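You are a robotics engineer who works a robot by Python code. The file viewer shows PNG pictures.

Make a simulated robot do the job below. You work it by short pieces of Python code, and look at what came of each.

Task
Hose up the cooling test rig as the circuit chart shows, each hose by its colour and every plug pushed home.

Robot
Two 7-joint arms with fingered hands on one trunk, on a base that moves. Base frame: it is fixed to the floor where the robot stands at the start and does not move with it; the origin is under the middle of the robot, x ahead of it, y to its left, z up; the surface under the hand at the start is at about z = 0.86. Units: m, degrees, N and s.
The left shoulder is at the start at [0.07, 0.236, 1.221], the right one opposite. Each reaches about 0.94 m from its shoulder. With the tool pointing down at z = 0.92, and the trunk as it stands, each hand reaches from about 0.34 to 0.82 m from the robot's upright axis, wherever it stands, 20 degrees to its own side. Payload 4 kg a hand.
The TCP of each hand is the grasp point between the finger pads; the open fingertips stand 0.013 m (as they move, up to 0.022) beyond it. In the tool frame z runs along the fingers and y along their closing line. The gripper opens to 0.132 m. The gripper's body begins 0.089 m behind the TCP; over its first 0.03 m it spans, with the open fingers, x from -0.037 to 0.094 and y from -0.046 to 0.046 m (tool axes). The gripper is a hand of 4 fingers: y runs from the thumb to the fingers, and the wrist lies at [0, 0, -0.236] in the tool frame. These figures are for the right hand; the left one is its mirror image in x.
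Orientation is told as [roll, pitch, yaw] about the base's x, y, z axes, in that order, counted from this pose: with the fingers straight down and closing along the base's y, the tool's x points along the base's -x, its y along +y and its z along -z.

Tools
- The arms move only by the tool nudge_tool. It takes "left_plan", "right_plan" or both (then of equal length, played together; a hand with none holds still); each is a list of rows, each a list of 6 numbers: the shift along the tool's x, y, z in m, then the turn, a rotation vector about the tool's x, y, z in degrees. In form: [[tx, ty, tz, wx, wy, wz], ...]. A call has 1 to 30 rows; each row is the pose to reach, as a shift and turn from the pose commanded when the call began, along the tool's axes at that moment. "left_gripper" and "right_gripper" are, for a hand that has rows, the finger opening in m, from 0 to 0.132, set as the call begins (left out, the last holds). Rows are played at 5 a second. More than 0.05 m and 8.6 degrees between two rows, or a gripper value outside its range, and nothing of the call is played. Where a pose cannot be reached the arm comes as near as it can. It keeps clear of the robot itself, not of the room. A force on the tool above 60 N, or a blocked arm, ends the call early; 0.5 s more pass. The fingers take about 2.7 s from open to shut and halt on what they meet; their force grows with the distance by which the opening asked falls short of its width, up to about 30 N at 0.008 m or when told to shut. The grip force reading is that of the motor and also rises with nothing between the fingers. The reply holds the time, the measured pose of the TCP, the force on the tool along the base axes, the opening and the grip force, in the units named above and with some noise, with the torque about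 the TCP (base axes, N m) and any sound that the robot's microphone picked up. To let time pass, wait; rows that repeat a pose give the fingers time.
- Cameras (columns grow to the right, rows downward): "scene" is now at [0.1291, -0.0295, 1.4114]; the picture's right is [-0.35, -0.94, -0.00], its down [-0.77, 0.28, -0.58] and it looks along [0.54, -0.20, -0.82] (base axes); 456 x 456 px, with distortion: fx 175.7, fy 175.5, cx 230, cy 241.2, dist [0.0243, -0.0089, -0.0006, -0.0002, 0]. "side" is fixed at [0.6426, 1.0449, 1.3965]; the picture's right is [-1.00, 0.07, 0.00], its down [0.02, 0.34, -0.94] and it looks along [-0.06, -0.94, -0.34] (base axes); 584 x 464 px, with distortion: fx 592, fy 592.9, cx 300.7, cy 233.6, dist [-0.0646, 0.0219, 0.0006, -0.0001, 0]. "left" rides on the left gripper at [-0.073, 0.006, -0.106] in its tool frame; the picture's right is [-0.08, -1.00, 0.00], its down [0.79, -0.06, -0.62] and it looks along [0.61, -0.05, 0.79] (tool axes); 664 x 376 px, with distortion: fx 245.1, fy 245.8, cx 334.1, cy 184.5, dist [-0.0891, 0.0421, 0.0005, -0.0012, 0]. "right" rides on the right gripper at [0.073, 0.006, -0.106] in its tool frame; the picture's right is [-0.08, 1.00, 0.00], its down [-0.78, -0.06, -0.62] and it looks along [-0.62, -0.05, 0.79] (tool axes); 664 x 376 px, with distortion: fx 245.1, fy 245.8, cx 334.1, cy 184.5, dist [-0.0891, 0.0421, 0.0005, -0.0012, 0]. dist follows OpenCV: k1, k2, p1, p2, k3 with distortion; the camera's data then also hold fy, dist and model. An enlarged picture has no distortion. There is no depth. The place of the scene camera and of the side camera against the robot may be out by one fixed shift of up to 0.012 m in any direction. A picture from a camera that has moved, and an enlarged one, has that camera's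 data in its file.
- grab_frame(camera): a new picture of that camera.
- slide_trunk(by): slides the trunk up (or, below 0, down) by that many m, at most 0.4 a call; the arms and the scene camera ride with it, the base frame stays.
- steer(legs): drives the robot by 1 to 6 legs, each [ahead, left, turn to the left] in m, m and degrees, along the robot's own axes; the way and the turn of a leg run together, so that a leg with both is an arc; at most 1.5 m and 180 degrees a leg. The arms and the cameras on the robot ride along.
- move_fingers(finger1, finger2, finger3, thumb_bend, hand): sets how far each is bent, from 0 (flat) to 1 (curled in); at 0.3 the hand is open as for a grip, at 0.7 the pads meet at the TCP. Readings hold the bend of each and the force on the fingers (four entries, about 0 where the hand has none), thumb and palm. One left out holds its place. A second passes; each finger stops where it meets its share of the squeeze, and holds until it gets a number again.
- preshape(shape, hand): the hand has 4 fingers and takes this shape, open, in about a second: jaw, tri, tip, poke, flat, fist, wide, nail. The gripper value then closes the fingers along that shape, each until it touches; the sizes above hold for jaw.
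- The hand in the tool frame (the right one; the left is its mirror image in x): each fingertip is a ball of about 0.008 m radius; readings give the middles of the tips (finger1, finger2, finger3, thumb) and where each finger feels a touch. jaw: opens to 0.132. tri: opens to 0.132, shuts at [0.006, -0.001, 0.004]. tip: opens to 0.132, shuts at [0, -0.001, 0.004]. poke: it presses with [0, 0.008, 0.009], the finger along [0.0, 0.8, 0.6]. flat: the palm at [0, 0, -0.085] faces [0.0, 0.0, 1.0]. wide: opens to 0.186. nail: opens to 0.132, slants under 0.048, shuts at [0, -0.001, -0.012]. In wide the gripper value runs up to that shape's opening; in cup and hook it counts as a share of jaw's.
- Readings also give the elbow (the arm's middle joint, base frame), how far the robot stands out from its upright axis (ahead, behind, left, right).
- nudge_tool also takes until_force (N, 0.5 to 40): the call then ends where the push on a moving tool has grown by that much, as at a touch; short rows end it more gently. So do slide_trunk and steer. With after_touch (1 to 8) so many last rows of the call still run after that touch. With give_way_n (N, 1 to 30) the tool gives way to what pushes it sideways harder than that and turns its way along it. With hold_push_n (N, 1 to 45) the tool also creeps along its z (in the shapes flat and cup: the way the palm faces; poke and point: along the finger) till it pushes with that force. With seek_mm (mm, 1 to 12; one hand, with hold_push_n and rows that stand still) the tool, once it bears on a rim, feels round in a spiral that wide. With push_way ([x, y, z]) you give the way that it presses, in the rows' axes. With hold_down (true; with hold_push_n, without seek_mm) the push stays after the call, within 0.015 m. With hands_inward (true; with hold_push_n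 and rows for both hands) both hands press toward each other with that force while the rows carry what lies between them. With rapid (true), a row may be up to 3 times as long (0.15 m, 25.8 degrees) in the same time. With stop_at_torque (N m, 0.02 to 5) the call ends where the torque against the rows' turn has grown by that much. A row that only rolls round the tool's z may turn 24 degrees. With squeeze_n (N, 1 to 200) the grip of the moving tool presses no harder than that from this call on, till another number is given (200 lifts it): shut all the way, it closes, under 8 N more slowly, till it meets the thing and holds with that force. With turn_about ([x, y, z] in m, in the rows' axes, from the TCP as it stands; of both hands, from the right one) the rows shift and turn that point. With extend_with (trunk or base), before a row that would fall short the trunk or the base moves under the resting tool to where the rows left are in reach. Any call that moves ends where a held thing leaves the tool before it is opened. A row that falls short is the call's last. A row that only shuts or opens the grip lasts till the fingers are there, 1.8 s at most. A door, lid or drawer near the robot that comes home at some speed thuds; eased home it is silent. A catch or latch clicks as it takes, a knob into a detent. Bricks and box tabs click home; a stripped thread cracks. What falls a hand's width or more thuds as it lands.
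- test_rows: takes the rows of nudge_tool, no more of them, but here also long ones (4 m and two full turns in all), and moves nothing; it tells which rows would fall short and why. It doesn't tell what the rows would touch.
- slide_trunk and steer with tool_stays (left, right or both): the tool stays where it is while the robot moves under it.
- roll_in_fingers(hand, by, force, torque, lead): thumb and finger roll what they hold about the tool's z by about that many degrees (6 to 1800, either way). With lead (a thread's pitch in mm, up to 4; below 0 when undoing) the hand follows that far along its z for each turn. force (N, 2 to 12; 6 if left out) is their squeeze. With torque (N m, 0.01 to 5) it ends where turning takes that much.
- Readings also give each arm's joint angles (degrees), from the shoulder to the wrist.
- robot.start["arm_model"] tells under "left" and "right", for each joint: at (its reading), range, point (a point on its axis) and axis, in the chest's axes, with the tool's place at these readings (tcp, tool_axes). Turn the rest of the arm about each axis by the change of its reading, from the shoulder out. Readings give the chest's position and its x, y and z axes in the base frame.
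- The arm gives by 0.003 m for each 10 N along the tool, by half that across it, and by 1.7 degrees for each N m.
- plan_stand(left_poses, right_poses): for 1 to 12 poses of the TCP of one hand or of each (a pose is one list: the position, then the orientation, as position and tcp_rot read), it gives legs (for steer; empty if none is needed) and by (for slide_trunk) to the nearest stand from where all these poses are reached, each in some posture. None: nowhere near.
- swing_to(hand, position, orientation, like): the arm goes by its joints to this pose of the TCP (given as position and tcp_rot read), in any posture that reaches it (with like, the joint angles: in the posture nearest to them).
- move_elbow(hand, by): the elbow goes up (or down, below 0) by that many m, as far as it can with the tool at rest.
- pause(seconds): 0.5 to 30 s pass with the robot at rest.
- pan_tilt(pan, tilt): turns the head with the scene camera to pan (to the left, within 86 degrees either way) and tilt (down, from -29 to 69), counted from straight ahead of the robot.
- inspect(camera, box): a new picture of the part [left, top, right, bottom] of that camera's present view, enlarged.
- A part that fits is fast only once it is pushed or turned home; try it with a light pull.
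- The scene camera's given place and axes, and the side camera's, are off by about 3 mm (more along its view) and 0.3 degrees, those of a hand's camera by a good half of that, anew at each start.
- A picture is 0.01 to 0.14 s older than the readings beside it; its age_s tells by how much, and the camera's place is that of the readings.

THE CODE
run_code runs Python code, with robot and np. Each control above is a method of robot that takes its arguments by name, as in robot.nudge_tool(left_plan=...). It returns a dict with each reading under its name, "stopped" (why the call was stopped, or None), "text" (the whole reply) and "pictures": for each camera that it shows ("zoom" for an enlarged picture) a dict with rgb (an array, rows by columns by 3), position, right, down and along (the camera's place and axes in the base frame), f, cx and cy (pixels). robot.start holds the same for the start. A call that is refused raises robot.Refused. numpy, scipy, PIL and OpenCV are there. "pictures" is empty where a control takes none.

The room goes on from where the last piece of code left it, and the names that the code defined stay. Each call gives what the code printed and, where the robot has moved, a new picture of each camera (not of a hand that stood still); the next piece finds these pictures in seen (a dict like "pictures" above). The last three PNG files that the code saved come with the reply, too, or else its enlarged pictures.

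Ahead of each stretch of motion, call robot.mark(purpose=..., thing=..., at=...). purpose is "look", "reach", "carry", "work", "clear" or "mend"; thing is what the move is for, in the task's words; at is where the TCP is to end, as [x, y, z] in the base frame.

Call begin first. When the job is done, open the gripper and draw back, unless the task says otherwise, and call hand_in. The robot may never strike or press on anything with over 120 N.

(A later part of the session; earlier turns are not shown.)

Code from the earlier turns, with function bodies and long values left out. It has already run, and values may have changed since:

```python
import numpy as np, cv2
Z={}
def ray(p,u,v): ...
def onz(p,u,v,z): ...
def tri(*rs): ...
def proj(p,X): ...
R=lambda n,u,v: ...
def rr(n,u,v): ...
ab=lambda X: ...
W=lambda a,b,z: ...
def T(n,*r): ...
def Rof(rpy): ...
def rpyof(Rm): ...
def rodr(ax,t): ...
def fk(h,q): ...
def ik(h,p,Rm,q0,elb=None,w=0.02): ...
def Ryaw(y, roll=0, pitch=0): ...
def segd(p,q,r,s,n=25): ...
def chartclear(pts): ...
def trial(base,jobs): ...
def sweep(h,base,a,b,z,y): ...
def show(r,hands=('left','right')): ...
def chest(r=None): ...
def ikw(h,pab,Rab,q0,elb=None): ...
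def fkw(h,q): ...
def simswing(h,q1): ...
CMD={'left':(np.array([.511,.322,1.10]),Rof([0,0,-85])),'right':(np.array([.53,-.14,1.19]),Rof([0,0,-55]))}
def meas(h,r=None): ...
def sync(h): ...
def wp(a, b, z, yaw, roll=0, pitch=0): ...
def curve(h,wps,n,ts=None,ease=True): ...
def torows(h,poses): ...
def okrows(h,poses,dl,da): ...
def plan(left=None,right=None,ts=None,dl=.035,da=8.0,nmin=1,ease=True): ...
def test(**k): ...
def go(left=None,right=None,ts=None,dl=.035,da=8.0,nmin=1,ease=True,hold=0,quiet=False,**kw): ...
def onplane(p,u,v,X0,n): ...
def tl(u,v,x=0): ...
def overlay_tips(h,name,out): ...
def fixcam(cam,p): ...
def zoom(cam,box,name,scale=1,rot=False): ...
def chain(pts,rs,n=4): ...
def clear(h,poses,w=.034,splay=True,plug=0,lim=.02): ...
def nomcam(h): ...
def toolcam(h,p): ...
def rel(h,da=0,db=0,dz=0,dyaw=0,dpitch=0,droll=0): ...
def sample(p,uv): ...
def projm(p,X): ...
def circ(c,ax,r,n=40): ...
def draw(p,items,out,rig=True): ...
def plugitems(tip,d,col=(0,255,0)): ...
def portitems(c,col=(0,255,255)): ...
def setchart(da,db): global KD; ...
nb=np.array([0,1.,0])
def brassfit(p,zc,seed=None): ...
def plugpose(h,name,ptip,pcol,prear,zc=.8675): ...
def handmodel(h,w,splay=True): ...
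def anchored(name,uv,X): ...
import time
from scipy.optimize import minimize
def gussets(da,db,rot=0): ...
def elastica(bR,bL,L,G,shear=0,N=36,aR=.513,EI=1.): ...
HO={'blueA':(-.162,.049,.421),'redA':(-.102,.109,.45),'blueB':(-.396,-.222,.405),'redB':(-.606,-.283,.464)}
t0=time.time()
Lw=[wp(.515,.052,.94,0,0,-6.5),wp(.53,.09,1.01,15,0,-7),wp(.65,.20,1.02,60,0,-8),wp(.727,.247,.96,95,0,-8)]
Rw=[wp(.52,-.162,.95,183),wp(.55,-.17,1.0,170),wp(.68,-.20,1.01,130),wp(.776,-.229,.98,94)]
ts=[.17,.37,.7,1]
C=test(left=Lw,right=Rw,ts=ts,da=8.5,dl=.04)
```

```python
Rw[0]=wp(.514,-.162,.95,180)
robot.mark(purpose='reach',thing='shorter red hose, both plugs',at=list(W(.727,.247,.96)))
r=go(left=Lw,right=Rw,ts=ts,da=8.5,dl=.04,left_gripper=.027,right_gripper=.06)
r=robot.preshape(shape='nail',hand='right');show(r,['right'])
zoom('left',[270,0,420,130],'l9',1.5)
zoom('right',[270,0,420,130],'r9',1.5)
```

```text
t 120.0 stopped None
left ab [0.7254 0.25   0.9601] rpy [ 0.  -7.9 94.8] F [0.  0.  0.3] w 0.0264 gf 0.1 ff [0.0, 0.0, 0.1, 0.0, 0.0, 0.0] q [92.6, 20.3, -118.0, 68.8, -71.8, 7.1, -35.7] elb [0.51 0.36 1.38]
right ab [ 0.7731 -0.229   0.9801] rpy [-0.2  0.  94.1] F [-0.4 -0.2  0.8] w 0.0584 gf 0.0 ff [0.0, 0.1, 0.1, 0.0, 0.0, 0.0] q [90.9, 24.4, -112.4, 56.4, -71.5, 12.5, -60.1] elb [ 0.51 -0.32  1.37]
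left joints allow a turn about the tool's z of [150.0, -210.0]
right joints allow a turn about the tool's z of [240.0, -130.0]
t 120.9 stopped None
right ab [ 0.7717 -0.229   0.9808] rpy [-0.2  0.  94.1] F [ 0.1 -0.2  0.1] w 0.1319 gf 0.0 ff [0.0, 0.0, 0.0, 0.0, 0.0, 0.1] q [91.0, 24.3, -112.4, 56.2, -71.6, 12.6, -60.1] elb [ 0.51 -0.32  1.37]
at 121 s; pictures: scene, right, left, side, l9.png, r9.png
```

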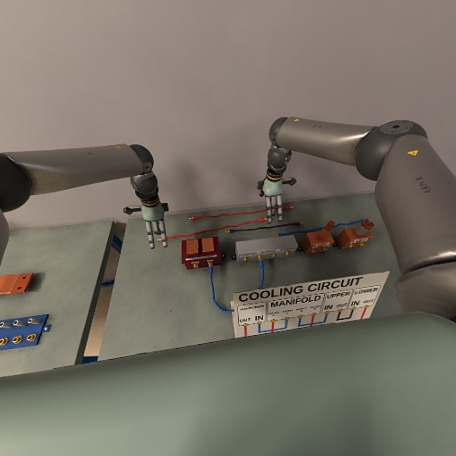

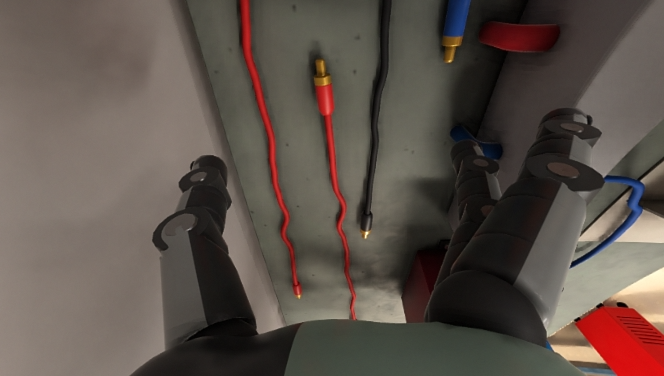

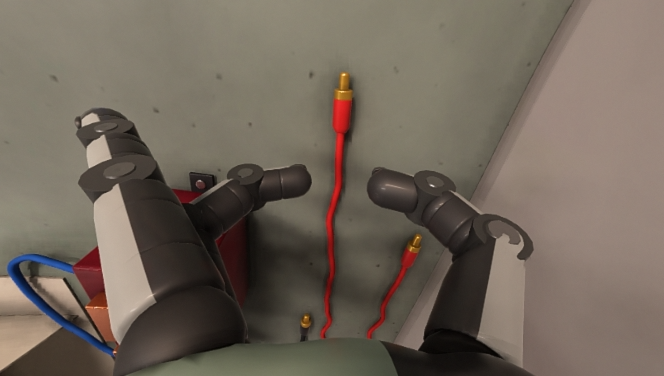

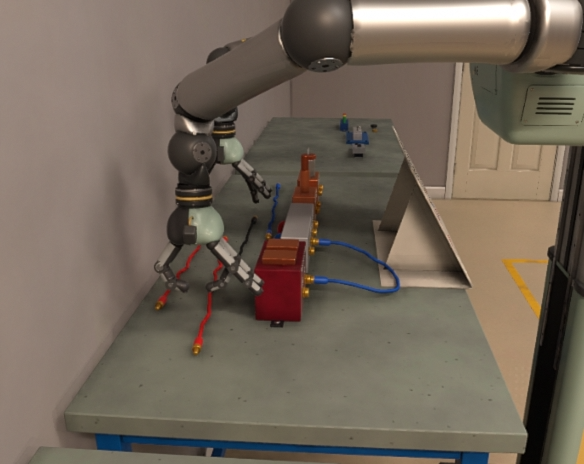

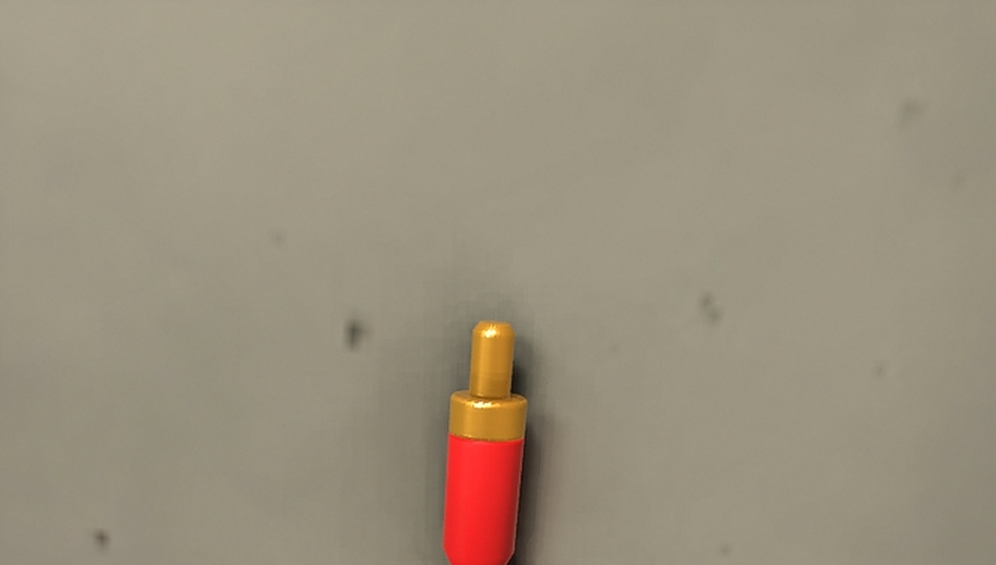

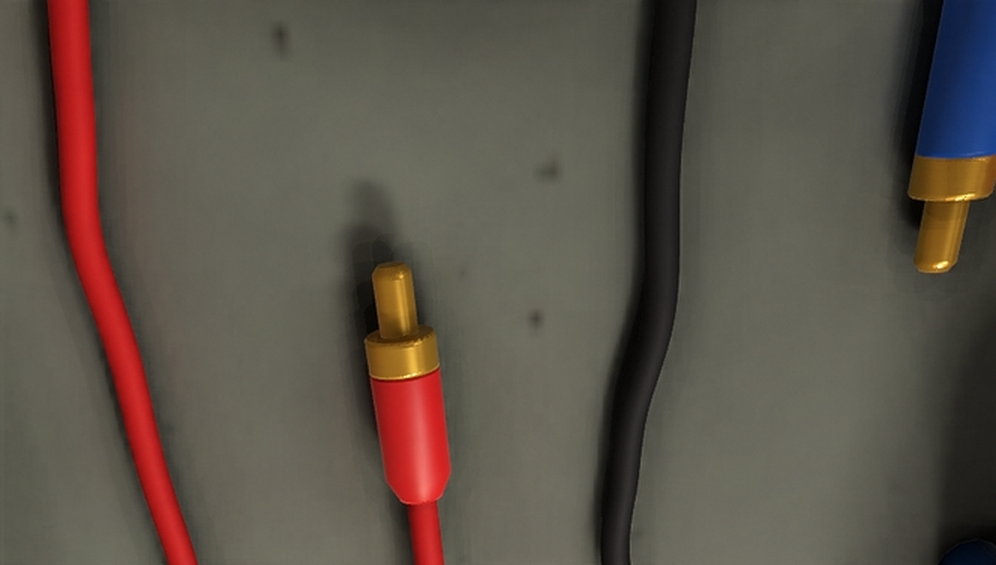

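```python
pf=fixcam('left',seen['left'])
cL,dL,yL=plugpose('left','l9',(493,325),(489,399),(479,575))
cR,dR,yR=plugpose('right','r9',(391,268),(400,337),(423,494))
print('wall edge',[ab(onz(fixcam('right',seen['right']),u,v,.86)) for u,v in [(190,20),(260,255)]],[ab(onz(pf,u,v,.86)) for u,v in [(568,0),(500,133)]])
print('blueF_L',ab(onz(Z['r9'],936,265,.8675)),ab(onz(Z['r9'],951,190,.8675)),'black',ab(onz(Z['r9'],632,420,.864)),'red2',ab(onz(Z['r9'],140,430,.864)))
gL=cL-(.022-.0017)*dL;gR=cR-.022*dR;print(gL,gR)
oL=(CMD['left'][0]-meas('left')[0])*[1,1,0];oR=(CMD['right'][0]-meas('right')[0])*[1,1,0];print(oL,oR)
r=go(left=[wp(*(gL+oL*.7)[:2],.885,yL,0,-8)],right=[wp(*(gR+oR*.7)[:2],.885,yR+180)],nmin=10,right_gripper=.027)
zoom('left',[260,60,420,220],'l9',1.5)
zoom('right',[260,60,420,220],'r9',1.5)
```

```text
left collar [0.7281 0.2732 0.8675] [0.727  0.2744 0.8675] len 0.0489 yaw 96.9
right collar [ 0.7819 -0.2449  0.8675] [ 0.781  -0.247   0.8675] len 0.0469 yaw -83.5
wall edge [array([ 0.8873, -0.2881,  0.86  ]), array([0.8894, 0.0207, 0.86  ])] [array([0.8811, 0.3618, 0.86  ]), array([0.8824, 0.2603, 0.86  ])]
blueF_L [ 0.6743 -0.2578  0.8675] [ 0.6753 -0.2708  0.8675] black [ 0.7312 -0.2264  0.864 ] red2 [ 0.8411 -0.2248  0.864 ]
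[0.73   0.2537 0.8675] [ 0.7789 -0.2241  0.8675]
[ 0.0017 -0.0029  0.    ] [ 0.0043  0.     -0.    ]
t 124.0 stopped None
left ab [0.7296 0.2534 0.8856] rpy [-0.1 -8.  96.9] F [-0.5 -0.2  0.3] w 0.0264 gf 0.1 ff [0.0, 0.0, 0.0, 0.0, 0.0, 0.1] q [84.3, 16.4, -120.1, 58.3, -65.8, 6.1, -37.7] elb [0.51 0.34 1.33]
right ab [ 0.7783 -0.2252  0.8855] rpy [-0.2 -0.1 96.5] F [-0.1  0.3 -0.5] w 0.0267 gf 0.0 ff [0.0, 0.0, 0.0, 0.0, 0.1, 0.0] q [80.9, 16.8, -116.5, 41.0, -63.0, 15.2, -66.4] elb [ 0.52 -0.28  1.32]
left joints allow a turn about the tool's z of [150.0, -230.0]
right joints allow a turn about the tool's z of [270.0, -130.0]
at 124 s; pictures: scene, right, left, side, l9.png, r9.png
```

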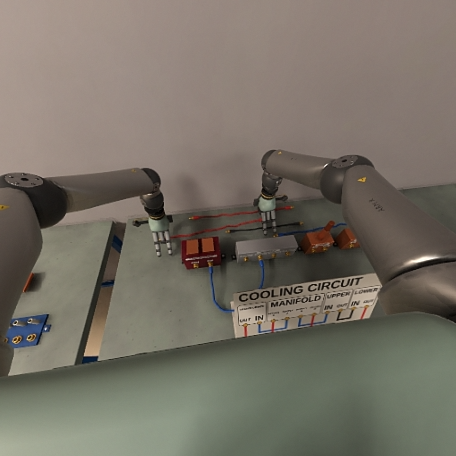

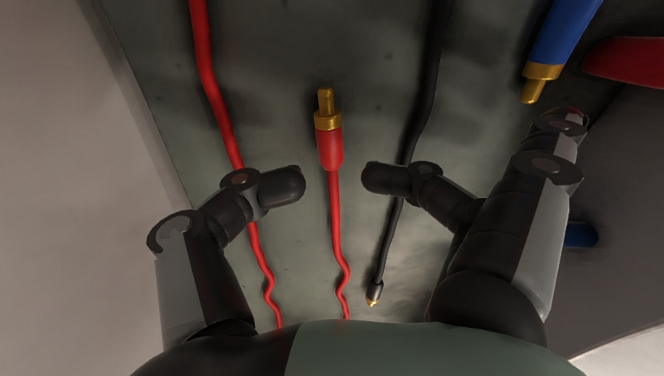

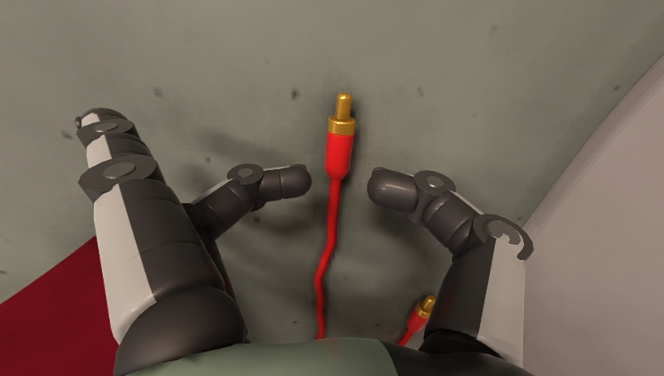

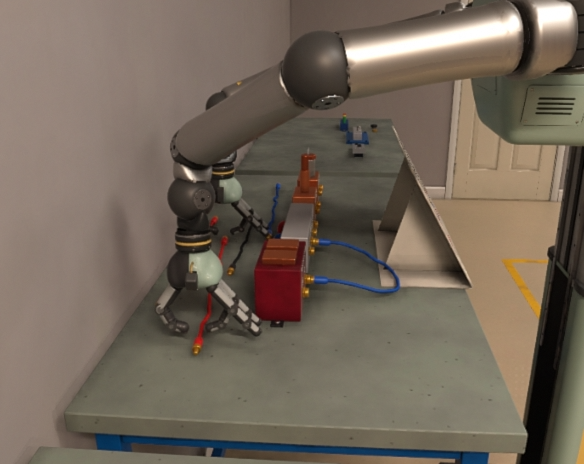

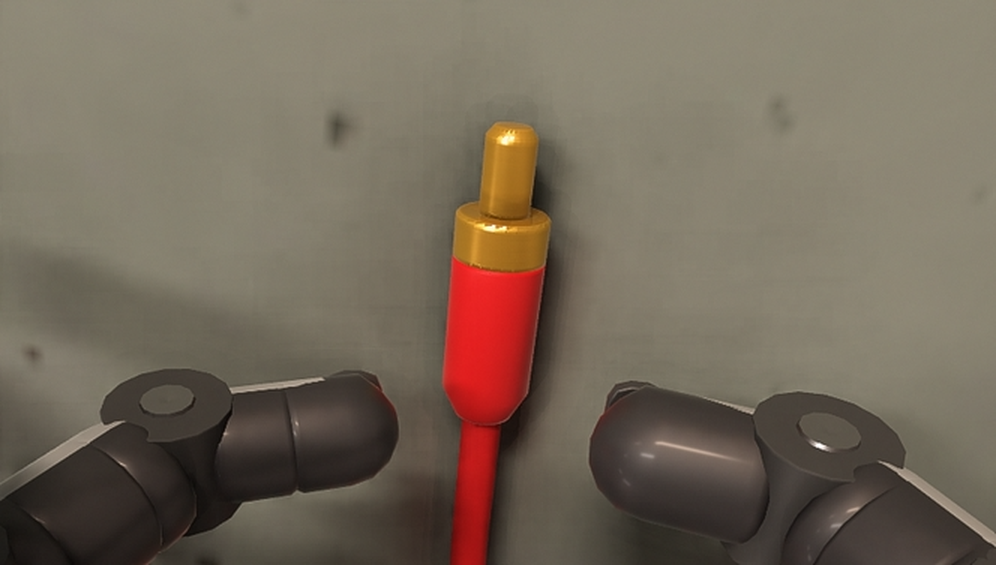

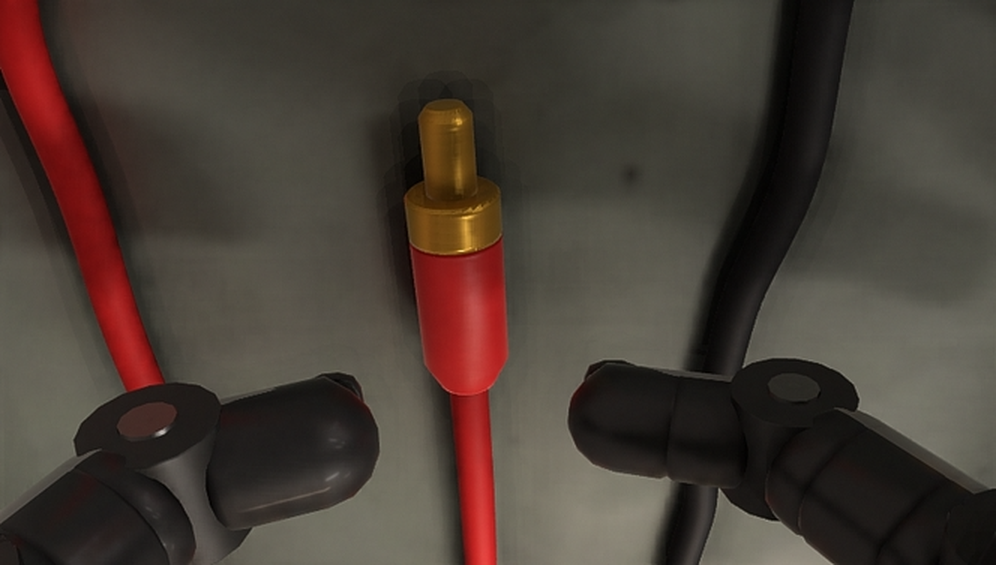

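```python
def downto(h,c,d,y,pitch,z,back=.022):
    P0,Rm=meas(h);e=rpyof(Rm);ec=rpyof(CMD[h][1])
    g=c-(back-.012*np.sin(np.radians(abs(pitch))))*d
    dy=(y-e[2]+90)%180-90
    dl=np.r_[(g-P0)[:2],z-P0[2]];print(h,'shift',dl,'dyaw',round(dy,1))
    return [rel(h,dl[0],dl[1],dl[2]*.5,dy),rel(h,*dl,dy)]
cL,dL,yL=plugpose('left','l9',(512,129),(503,214),(485,412))
cR,dR,yR=plugpose('right','r9',(444,106),(452,194),(468,382))
r=go(left=downto('left',cL,dL,yL,-8,.858),right=downto('right',cR,dR,yR,0,.8575),ts=[.45,1],nmin=5)
zoom('left',[260,80,420,240],'l9',1.3)
zoom('right',[260,80,420,240],'r9',1.3)
```

```text
left collar [0.7274 0.2737 0.8675] [0.727  0.2737 0.8675] len 0.0485 yaw 96.8
right collar [ 0.7797 -0.2466  0.8675] [ 0.7815 -0.2475  0.8675] len 0.048 yaw -84.1
left shift [ 0.0001  0.0002 -0.0276] dyaw -0.1
right shift [ 0.0001 -0.     -0.028 ] dyaw -0.6
t 125.5 stopped None
left ab [0.7313 0.2514 0.8574] rpy [ 0.2 -7.9 96.9] F [-0.9 -0.6  2.9] w 0.027 gf 0.0 ff [0.1, 0.0, 2.5, 0.0, 0.1, 0.1] q [81.2, 14.3, -121.1, 53.1, -63.8, 7.0, -39.6] elb [0.51 0.33 1.31]
right ab [ 0.7782 -0.2221  0.8572] rpy [ 0.  -0.1 96.1] F [ 0.1  0.5 -0.6] w 0.0272 gf 0.1 ff [0.1, 0.1, 0.0, 0.0, 0.0, 0.1] q [78.0, 13.3, -120.0, 34.7, -60.0, 18.6, -66.3] elb [ 0.51 -0.26  1.29]
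left_touch [None, None, [0.024, 0.1015, -0.0051], None]
left joints allow a turn about the tool's z of [150.0, -240.0]
right joints allow a turn about the tool's z of [260.0, -130.0]
at 126 s; pictures: scene, right, left, side, l9.png, r9.png
```

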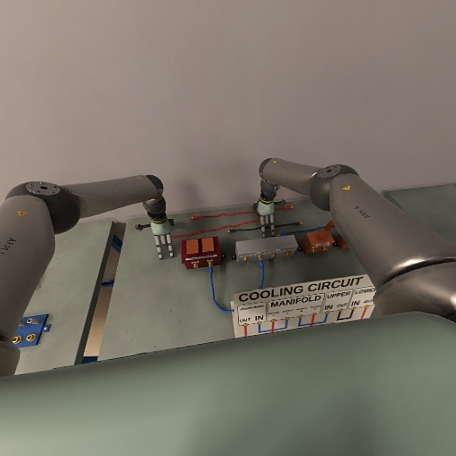

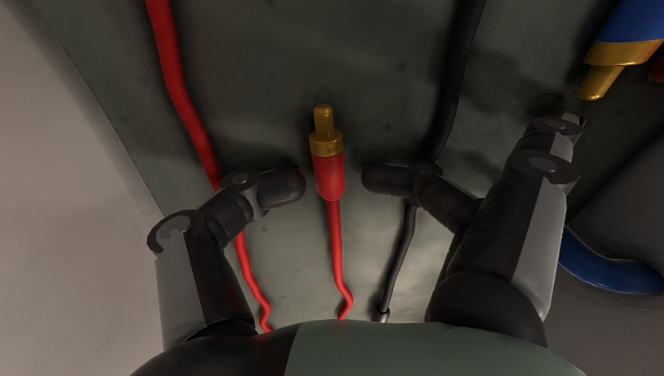

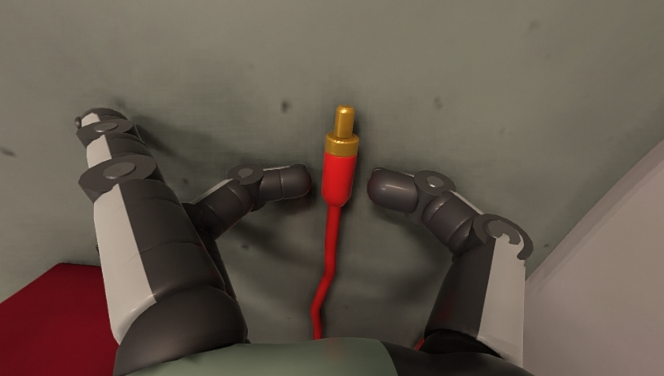

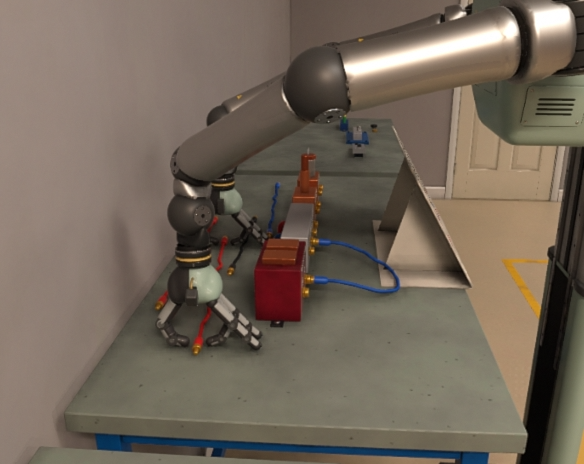

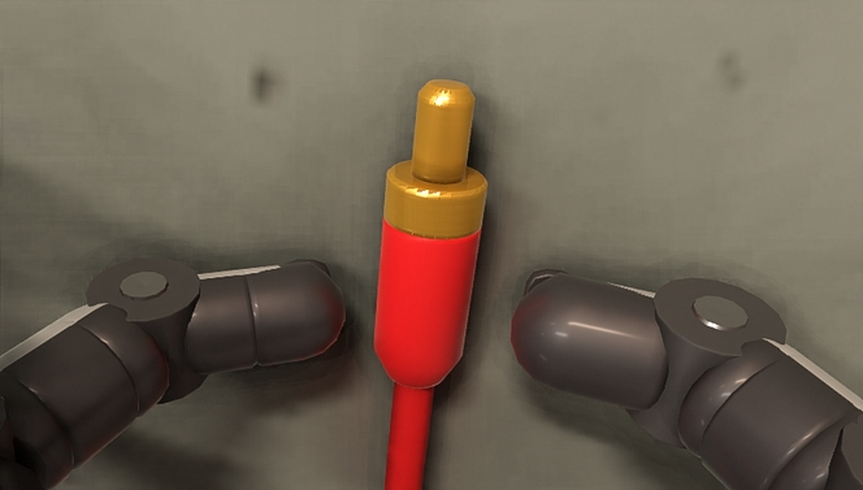

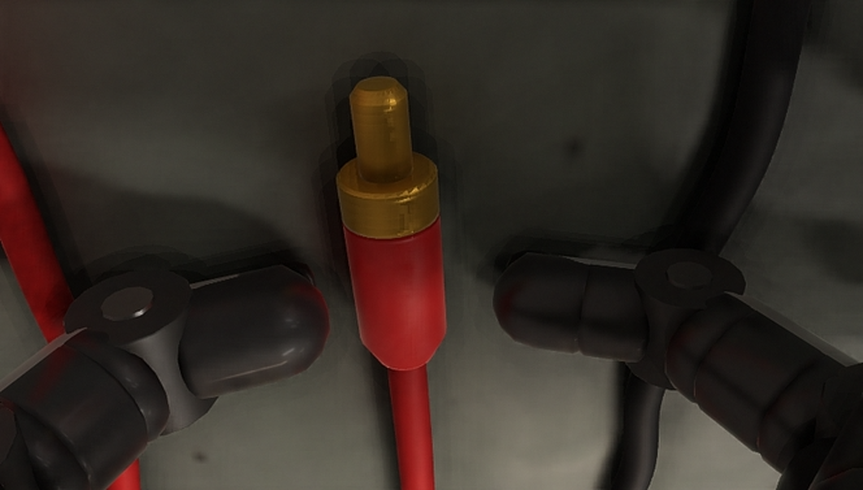

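```python
def ahead(h,c,d):
    P0,Rm=meas(h);v=c-(P0+Rm@[0,0,-.012]);print(h,'collar ahead',round(v@d,4),'side',round(np.cross(d,v)[2],4));return v@d
cL,dL,yL=plugpose('left','l9',(447,88),(437,178),(418,374));ahead('left',cL,dL)
cR,dR,yR=plugpose('right','r9',(378,84),(387,174),(405,357));ahead('right',cR,dR)
r=go(left=[rel('left',0,0,-.001)],right=[rel('right',.0012,-.0015,-.001)],nmin=2,hold=4,left_gripper=0,right_gripper=0,squeeze_n=22)
for h in('left','right'): print(r[h+'_bend'],r[h+'_fingertips'])
zoom('left',[260,80,420,240],'gl',1.3)
zoom('right',[260,80,420,240],'gr',1.3)
```

```text
left collar [0.7273 0.2721 0.8675] [0.7279 0.271  0.8675] len 0.049 yaw 96.7
left collar ahead 0.0221 side 0.0013
right collar [ 0.7827 -0.2459  0.8675] [ 0.7813 -0.2456  0.8675] len 0.0487 yaw -84.4
right collar ahead 0.0239 side 0.0015
t 131.6 stopped None
left ab [0.7292 0.2531 0.8587] rpy [ 1.  -7.7 96.6] F [-3.  -1.1  5.7] w 0.0089 gf 22.3 ff [1.6, 17.7, 4.5, 0.1, 17.9, 0.0] q [81.0, 13.9, -121.2, 52.2, -64.2, 8.0, -40.2] elb [0.51 0.32 1.31]
right ab [ 0.7753 -0.2252  0.8593] rpy [ 0.6 -0.1 96. ] F [-1.9 -1.2  7.3] w 0.0091 gf 21.8 ff [4.7, 18.4, 2.1, 0.0, 18.3, 0.1] q [77.7, 12.0, -121.3, 32.1, -60.6, 20.9, -67.1] elb [ 0.51 -0.25  1.29]
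left_mean force [-1.29, -0.17, 4.13]
left_touch [[-0.0219, 0.093, 0.0032], [-0.0004, 0.0056, -0.0111], [0.0235, 0.0989, -0.004], [0.0001, -0.0087, -0.0118]]
right_mean force [-1.34, -0.16, 2.16]
right_touch [[0.0232, 0.0959, -0.0009], [-0.0002, 0.0064, -0.0116], [-0.0228, 0.0954, 0.0007], [-0.0001, -0.0102, -0.0117]]
left joints allow a turn about the tool's z of [150.0, -240.0]
right joints allow a turn about the tool's z of [260.0, -120.0]
[0.11, 0.74, 0.04, 0.9] [[-0.0234, 0.0933, -0.0042], [0.0003, 0.011, -0.0118], [0.0224, 0.0996, -0.0087], [0.0005, -0.0158, -0.0122]]
[0.08, 0.74, 0.09, 0.9] [[0.0227, 0.0947, -0.0059], [-0.0005, 0.01, -0.0118], [-0.0233, 0.0948, -0.0063], [-0.0004, -0.0145, -0.0125]]
at 132 s; pictures: scene, right, left, side, gl.png, gr.png
```

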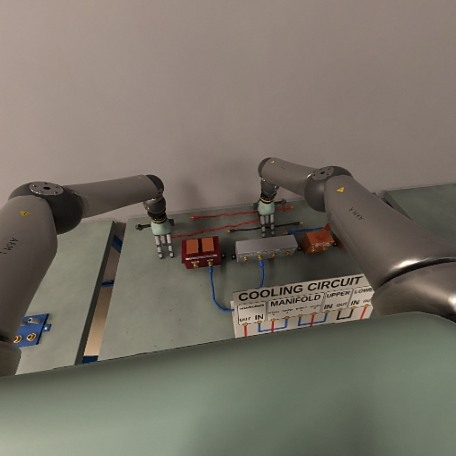

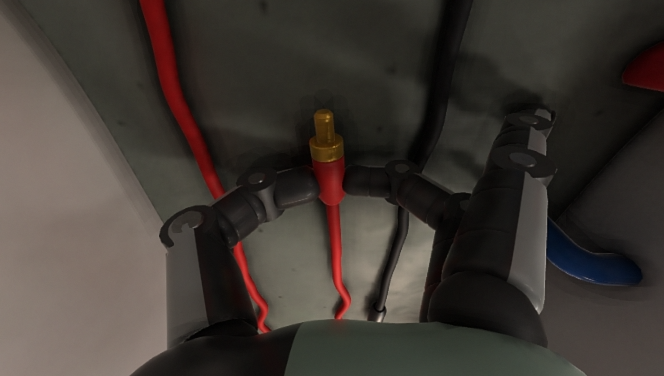

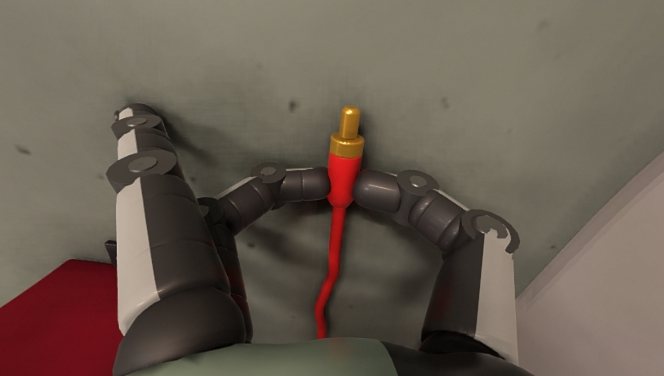

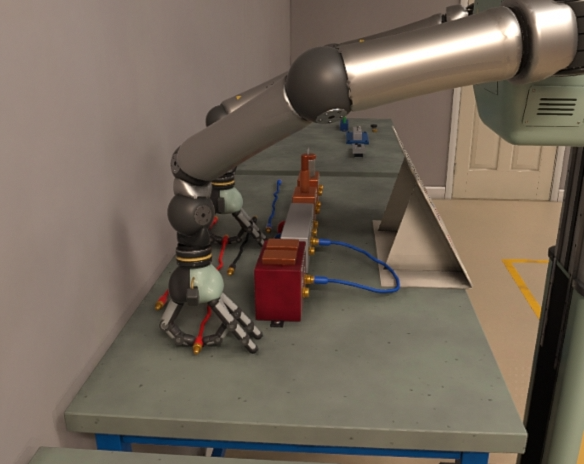

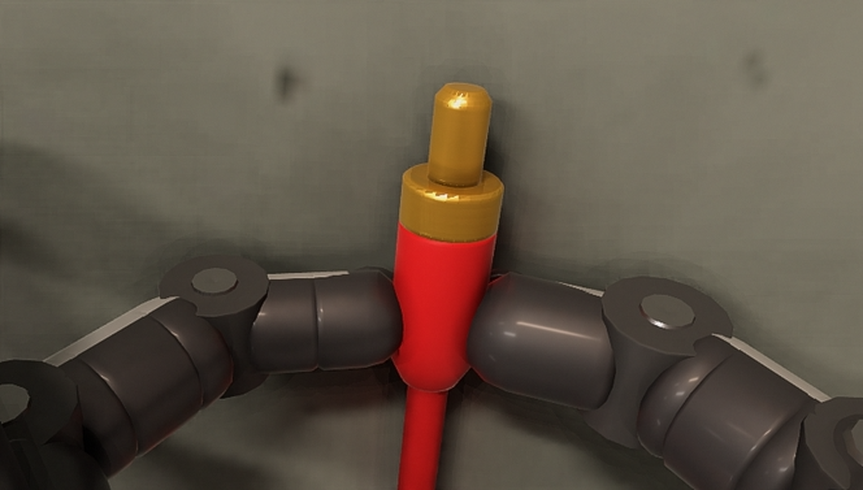

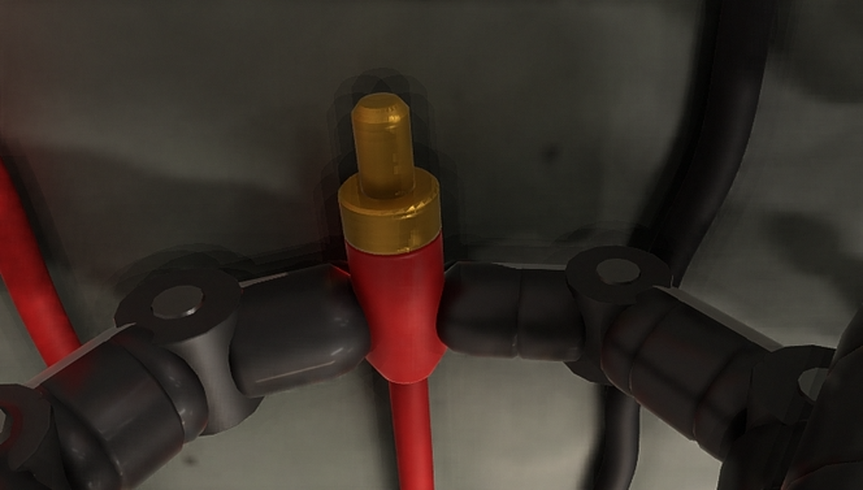

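```python
Lw=[wp(.727,.247,.93,93,0,-8),wp(.70,.237,1.045,82,0,-8),wp(.56,.227,1.045,62,0,-8),wp(.495,.20,.97,40,0,-8)]
Rw=[wp(.772,-.22,.93,98),wp(.72,-.207,1.045,108),wp(.56,-.19,1.04,122),wp(.497,-.15,.97,145,5)]
ts=[.18,.45,.73,1]
C=test(left=Lw,right=Rw,ts=ts,dl=.025,da=6);clear('left',C['left'],w=.012);clear('right',C['right'],w=.012)
print([round(float(np.linalg.norm(a[0]-b[0])),3) for a,b in zip(C['left'],C['right'])])
```

```text
Traceback (most recent call last):
  File "code75", line 5, in <module>
    C=test(left=Lw,right=Rw,ts=ts,dl=.025,da=6);clear('left',C['left'],w=.012);clear('right',C['right'],w=.012)
  File "code15", line 35, in test
    C=plan(**k);r=robot.test_rows(**{h+'_plan':torows(h,C[h]) for h in C});print(len(list(C.values())[0]),'rows:',r['text'][:700]);return C
  File "code15", line 33, in plan
    raise Exception('too long')
Exception: too long
at 132 s; pictures: none, as the robot has not moved
```

```python
C=test(left=Lw,right=Rw,ts=ts,dl=.031,da=6);clear('left',C['left'],w=.012);clear('right',C['right'],w=.012)
print([round(float(np.linalg.norm(a[0]-b[0])),3) for a,b in zip(C['left'],C['right'])])
```

```text
28 rows: every row is in reach
left fingertips at the last pose, as now bent (base frame): [[0.488, 0.218, 0.976], [0.51, 0.137, 0.982], [0.445, 0.2, 0.975], [0.524, 0.115, 0.983]]
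right fingertips at the last pose, as now bent (base frame): [[0.426, -0.303, 0.975], [0.467, -0.226, 0.976], [0.392, -0.272, 0.976], [0.484, -0.208, 0.975]]
left clear: {}
right clear: {'pipeR': (0.0185, 'f13', 4), 'pipeB': (0.0159, 'f13', 4)}
[0.478, 0.477, 0.476, 0.474, 0.472, 0.47, 0.468, 0.464, 0.461, 0.457, 0.453, 0.448, 0.444, 0.44, 0.436, 0.432, 0.428, 0.424, 0.419, 0.413, 0.406, 0.397, 0.389, 0.38, 0.372, 0.364, 0.356, 0.35]
at 136 s; pictures: scene, side
```

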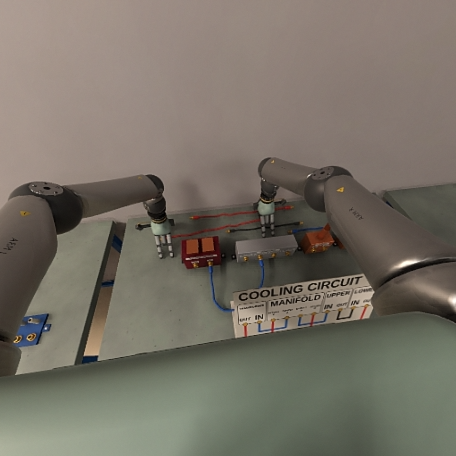

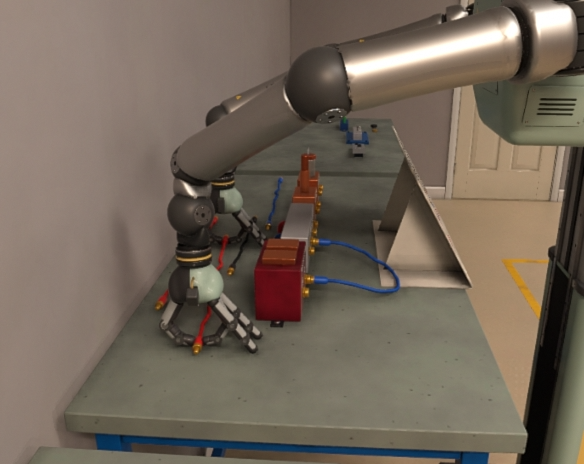

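```python
robot.mark(purpose='carry',thing='red hose to TRANSFORMER OUT and RETURN A',at=list(W(.495,.109,.891)))
r=go(left=Lw,right=Rw,ts=ts,dl=.031,da=6)
for h in('left','right'): print(r[h+'_bend'],r[h+'_fingertips'])
```

```text
t 143.0 stopped None
left ab [0.494  0.2013 0.9706] rpy [-0.  -7.8 40.2] F [-0.5  0.4 -0.9] w 0.0086 gf 22.0 ff [0.0, 17.4, 0.0, 0.0, 17.8, 0.0] q [99.6, 30.8, -123.0, 129.3, -68.3, -16.4, -45.0] elb [0.49 0.42 1.42]
right ab [ 0.4998 -0.15    0.9644] rpy [  4.5   0.5 144.9] F [ 0.2  0.1 -0.6] w 0.0085 gf 21.9 ff [0.1, 18.5, 0.0, 0.0, 18.3, 0.0] q [95.5, 35.2, -118.1, 122.4, -70.5, -7.6, -60.0] elb [ 0.48 -0.38  1.39]
left_touch [None, [0.0002, 0.0061, -0.0101], None, [0.0004, -0.0079, -0.0115]]
right_touch [None, [-0.0006, 0.006, -0.0123], None, [0.0001, -0.0092, -0.0121]]
left joints allow a turn about the tool's z of [130.0, -220.0]
right joints allow a turn about the tool's z of [230.0, -120.0]
[0.27, 0.74, 0.26, 0.9] [[-0.0234, 0.0768, 0.0043], [0.0003, 0.011, -0.0118], [0.0232, 0.0779, 0.0044], [0.0005, -0.0158, -0.0122]]
[0.19, 0.74, 0.17, 0.9] [[0.0231, 0.083, 0.0021], [-0.0005, 0.01, -0.0118], [-0.0226, 0.0874, -0.0001], [-0.0004, -0.0145, -0.0125]]
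at 143 s; pictures: scene, right, left, side
```

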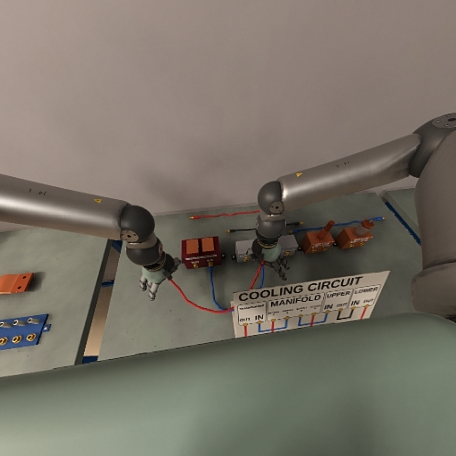

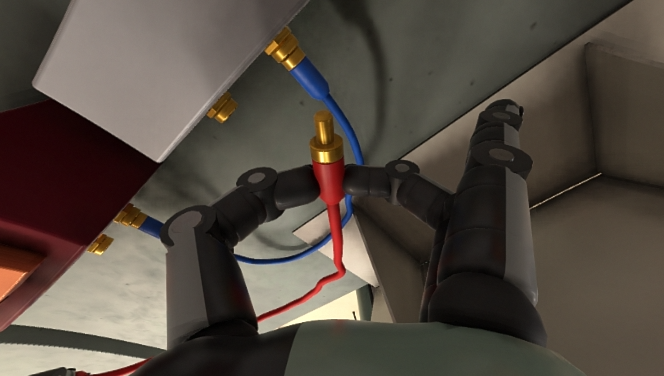

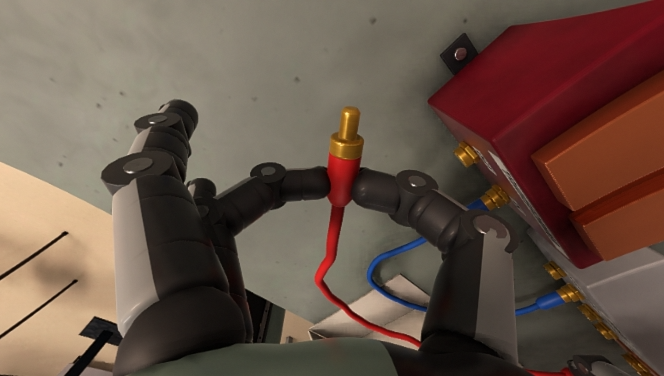

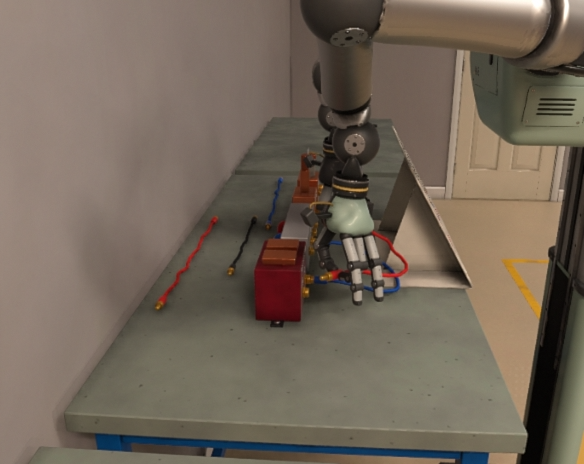

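```python
sync('left');sync('right')
Lw=[wp(.493,.15,.925,16,0,-7),wp(.498,.1115,.8925,0,0,-6.5)]
Rw=[wp(.495,-.115,.925,168,8),wp(.498,-.105,.892,180,10)]
ts=[.55,1]
C=plan(left=Lw,right=Rw,ts=ts,dl=.012,da=4);clear('left',C['left'],w=.012);clear('right',C['right'],w=.012)
r=go(left=Lw,right=Rw,ts=ts,dl=.012,da=4,hold=1)
for h in('left','right'): print(r[h+'_bend'],r[h+'_fingertips'])
zoom('left',[270,20,420,220],'l11',1.6)
zoom('right',[260,20,410,220],'r11',1.6)
zoom('side',[292,240,362,315],'s6',2)
```

```text
left clear: {'tblocks': (0.01, 'cam', 12)}
right clear: {}
t 146.4 stopped None
left ab [0.4995 0.1114 0.8919] rpy [-0.2 -6.7  0. ] F [-0.   0.1 -0.5] w 0.0085 gf 21.8 ff [0.0, 17.4, 0.1, 0.0, 17.7, 0.0] q [90.2, 17.0, -126.0, 116.7, -57.4, -21.9, -84.9] elb [0.52 0.34 1.36]
right ab [ 0.4994 -0.1047  0.8906] rpy [  9.8   0.  179.9] F [-0.9 -0.7 -0.5] w 0.0085 gf 22.2 ff [0.0, 18.5, 0.0, 0.1, 18.3, 0.0] q [88.9, 18.1, -124.0, 111.8, -68.0, -13.1, -87.2] elb [ 0.52 -0.29  1.35]
left_touch [None, [0.0, 0.0065, -0.0098], None, [0.0001, -0.0073, -0.0124]]
right_touch [None, [0.0003, 0.0058, -0.0117], None, [-0.0006, -0.0093, -0.0118]]
left joints allow a turn about the tool's z of [90.0, -260.0]
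right joints allow a turn about the tool's z of [260.0, -90.0]
[0.27, 0.74, 0.26, 0.91] [[-0.0234, 0.0768, 0.0043], [0.0003, 0.011, -0.0118], [0.0232, 0.0779, 0.0044], [0.0003, -0.0148, -0.0143]]
[0.19, 0.74, 0.17, 0.9] [[0.0231, 0.083, 0.0021], [-0.0005, 0.01, -0.0118], [-0.0226, 0.0874, -0.0001], [-0.0004, -0.0145, -0.0125]]
at 147 s; pictures: scene, right, left, side, l11.png, r11.png, s6.png
```

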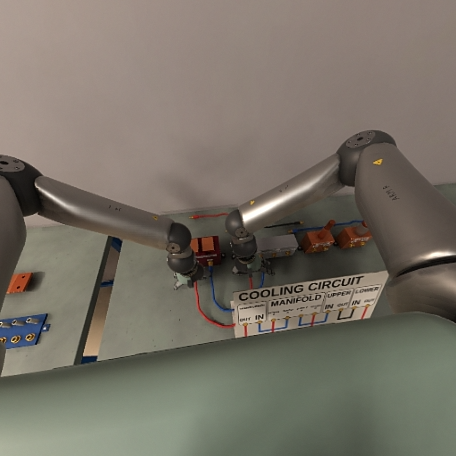

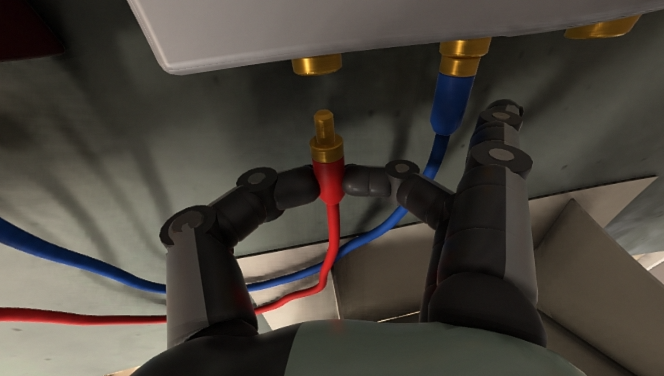

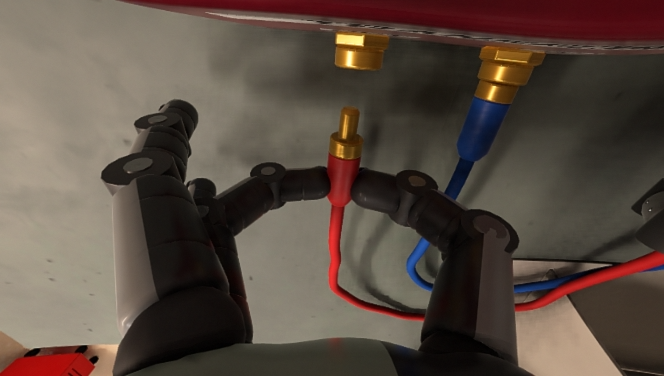

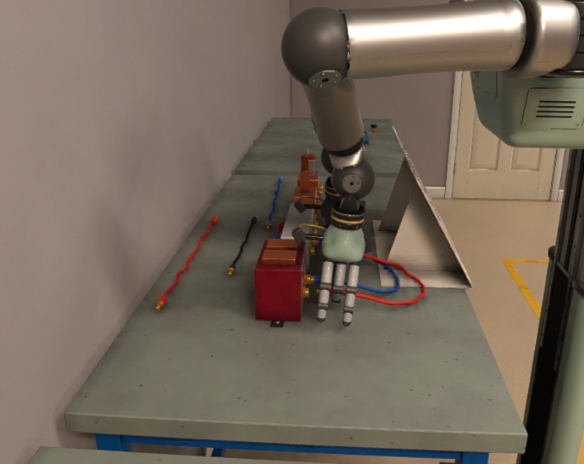

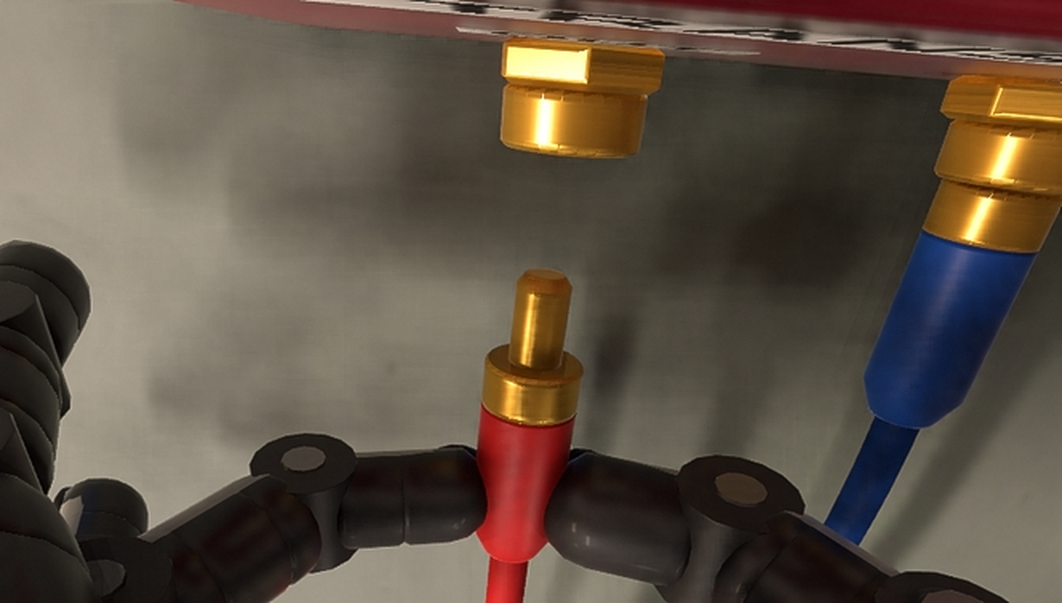

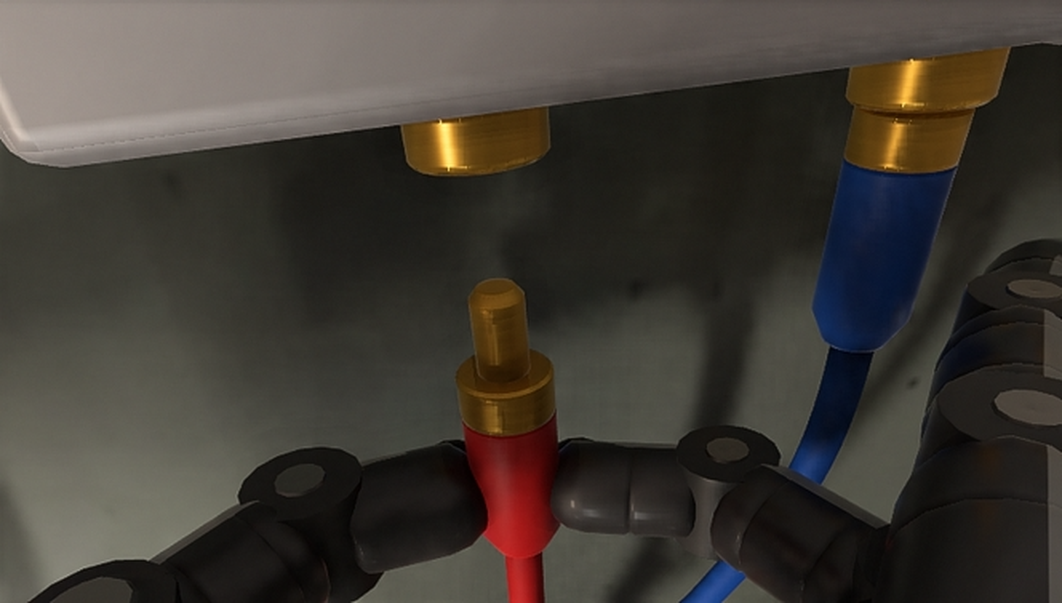

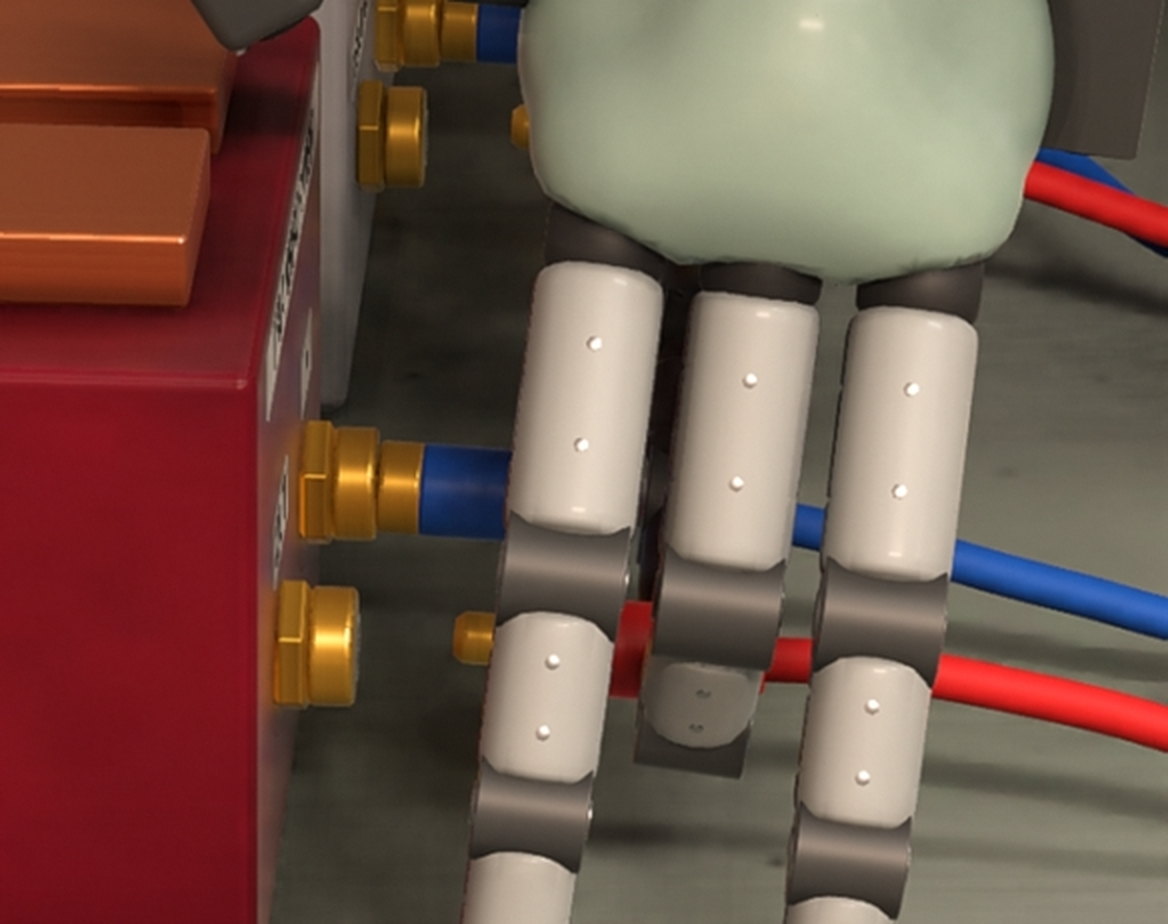

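```python
def offset(hn,hport,htip,hrear,sn,sport,stip,srear,b):
    PT=np.array([.548,b,.9015]);ph=anchored(hn,hport,PT);ps=anchored(sn,sport,PT)
    tip,e=tri(ray(ph,*htip),ray(ps,*stip));tip=ab(tip)
    pit=0;rz=tip[2]
    if srear:
        q=onplane(ps,*srear,[0,tip[1],0],nb);pit=np.degrees(np.arctan2(tip[2]-q[2],tip[0]-q[0]));rz=tip[2]-.048*np.tan(np.radians(pit))
    rear=ab(onz(ph,*hrear,rz));yaw=np.degrees(np.arctan2(tip[1]-rear[1],tip[0]-rear[0]))
    if srear:
        q=onplane(ps,*srear,[0,tip[1]-(tip[0]-q[0])*np.tan(np.radians(yaw)),0],nb);pit=np.degrees(np.arctan2(tip[2]-q[2],tip[0]-q[0]))
    print('shift',ab(ph['position']-Z[hn]['position']),'tip-port',tip-PT,'res',np.round(e[0],4),'yaw',round(yaw,1),'noseup',round(pit,1),'len',round(np.linalg.norm(tip-rear),4))
    return tip-PT,yaw,pit
eL=offset('l11',(571,146),(546,275),(510,551),'s6',(357,647),(454,637),(790,660),.1096)
eR=offset('r11',(479,160),(496,287),(521,545),'s6',(427,136),(511,127),None,-.1015)
```

```text
shift [ 0.0003  0.0009 -0.0001] tip-port [-0.0156  0.0019  0.0034] res 0.0006 yaw -0.8 noseup 2.1 len 0.0502
shift [ 0.0005  0.0014 -0.0002] tip-port [-0.0154 -0.0001  0.0023] res 0.0002 yaw -0.7 noseup 0 len 0.0472
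at 147 s; pictures: none, as the robot has not moved
```

```python
robot.mark(purpose='work',thing='red plugs into TRANSFORMER OUT and RETURN A',at=list(W(.527,.109,.889)))
cl=(-.0024,-.0028,.8,1.0);cr=(-.0003,-.0014,.7,-1.5)
r=go(left=[rel('left',.009,*cl),rel('left',.021,*cl)],right=[rel('right',.009,*cr),rel('right',.021,*cr)],ts=[.42,1],nmin=10,ease=False,until_force=5)
zoom('side',[292,240,362,315],'s6',2)
```

```text
t 149.3 stopped None
left ab [0.5163 0.1088 0.8886] rpy [ 0.  -5.8  0.5] F [-3.3  1.  -0.3] w 0.0079 gf 22.1 ff [0.1, 18.0, 0.0, 0.0, 17.1, 0.1] q [90.1, 16.8, -125.4, 112.3, -56.9, -18.5, -87.8] elb [0.52 0.34 1.36]
right ab [ 0.5184 -0.1062  0.8899] rpy [  10.1   -1.7 -179.1] F [-2.2 -0.6 -1.2] w 0.0081 gf 21.7 ff [0.0, 18.8, 0.0, 0.0, 18.6, 0.0] q [89.2, 17.8, -123.7, 107.1, -67.7, -9.2, -92.7] elb [ 0.52 -0.29  1.35]
left_touch [None, [-0.0005, 0.0059, -0.01], None, [-0.0005, -0.008, -0.0122]]
right_touch [None, [0.0004, 0.0053, -0.0119], None, [-0.0003, -0.0096, -0.0118]]
left joints allow a turn about the tool's z of [90.0, -270.0]
right joints allow a turn about the tool's z of [270.0, -90.0]
at 149 s; pictures: scene, right, left, side, s6.png
```

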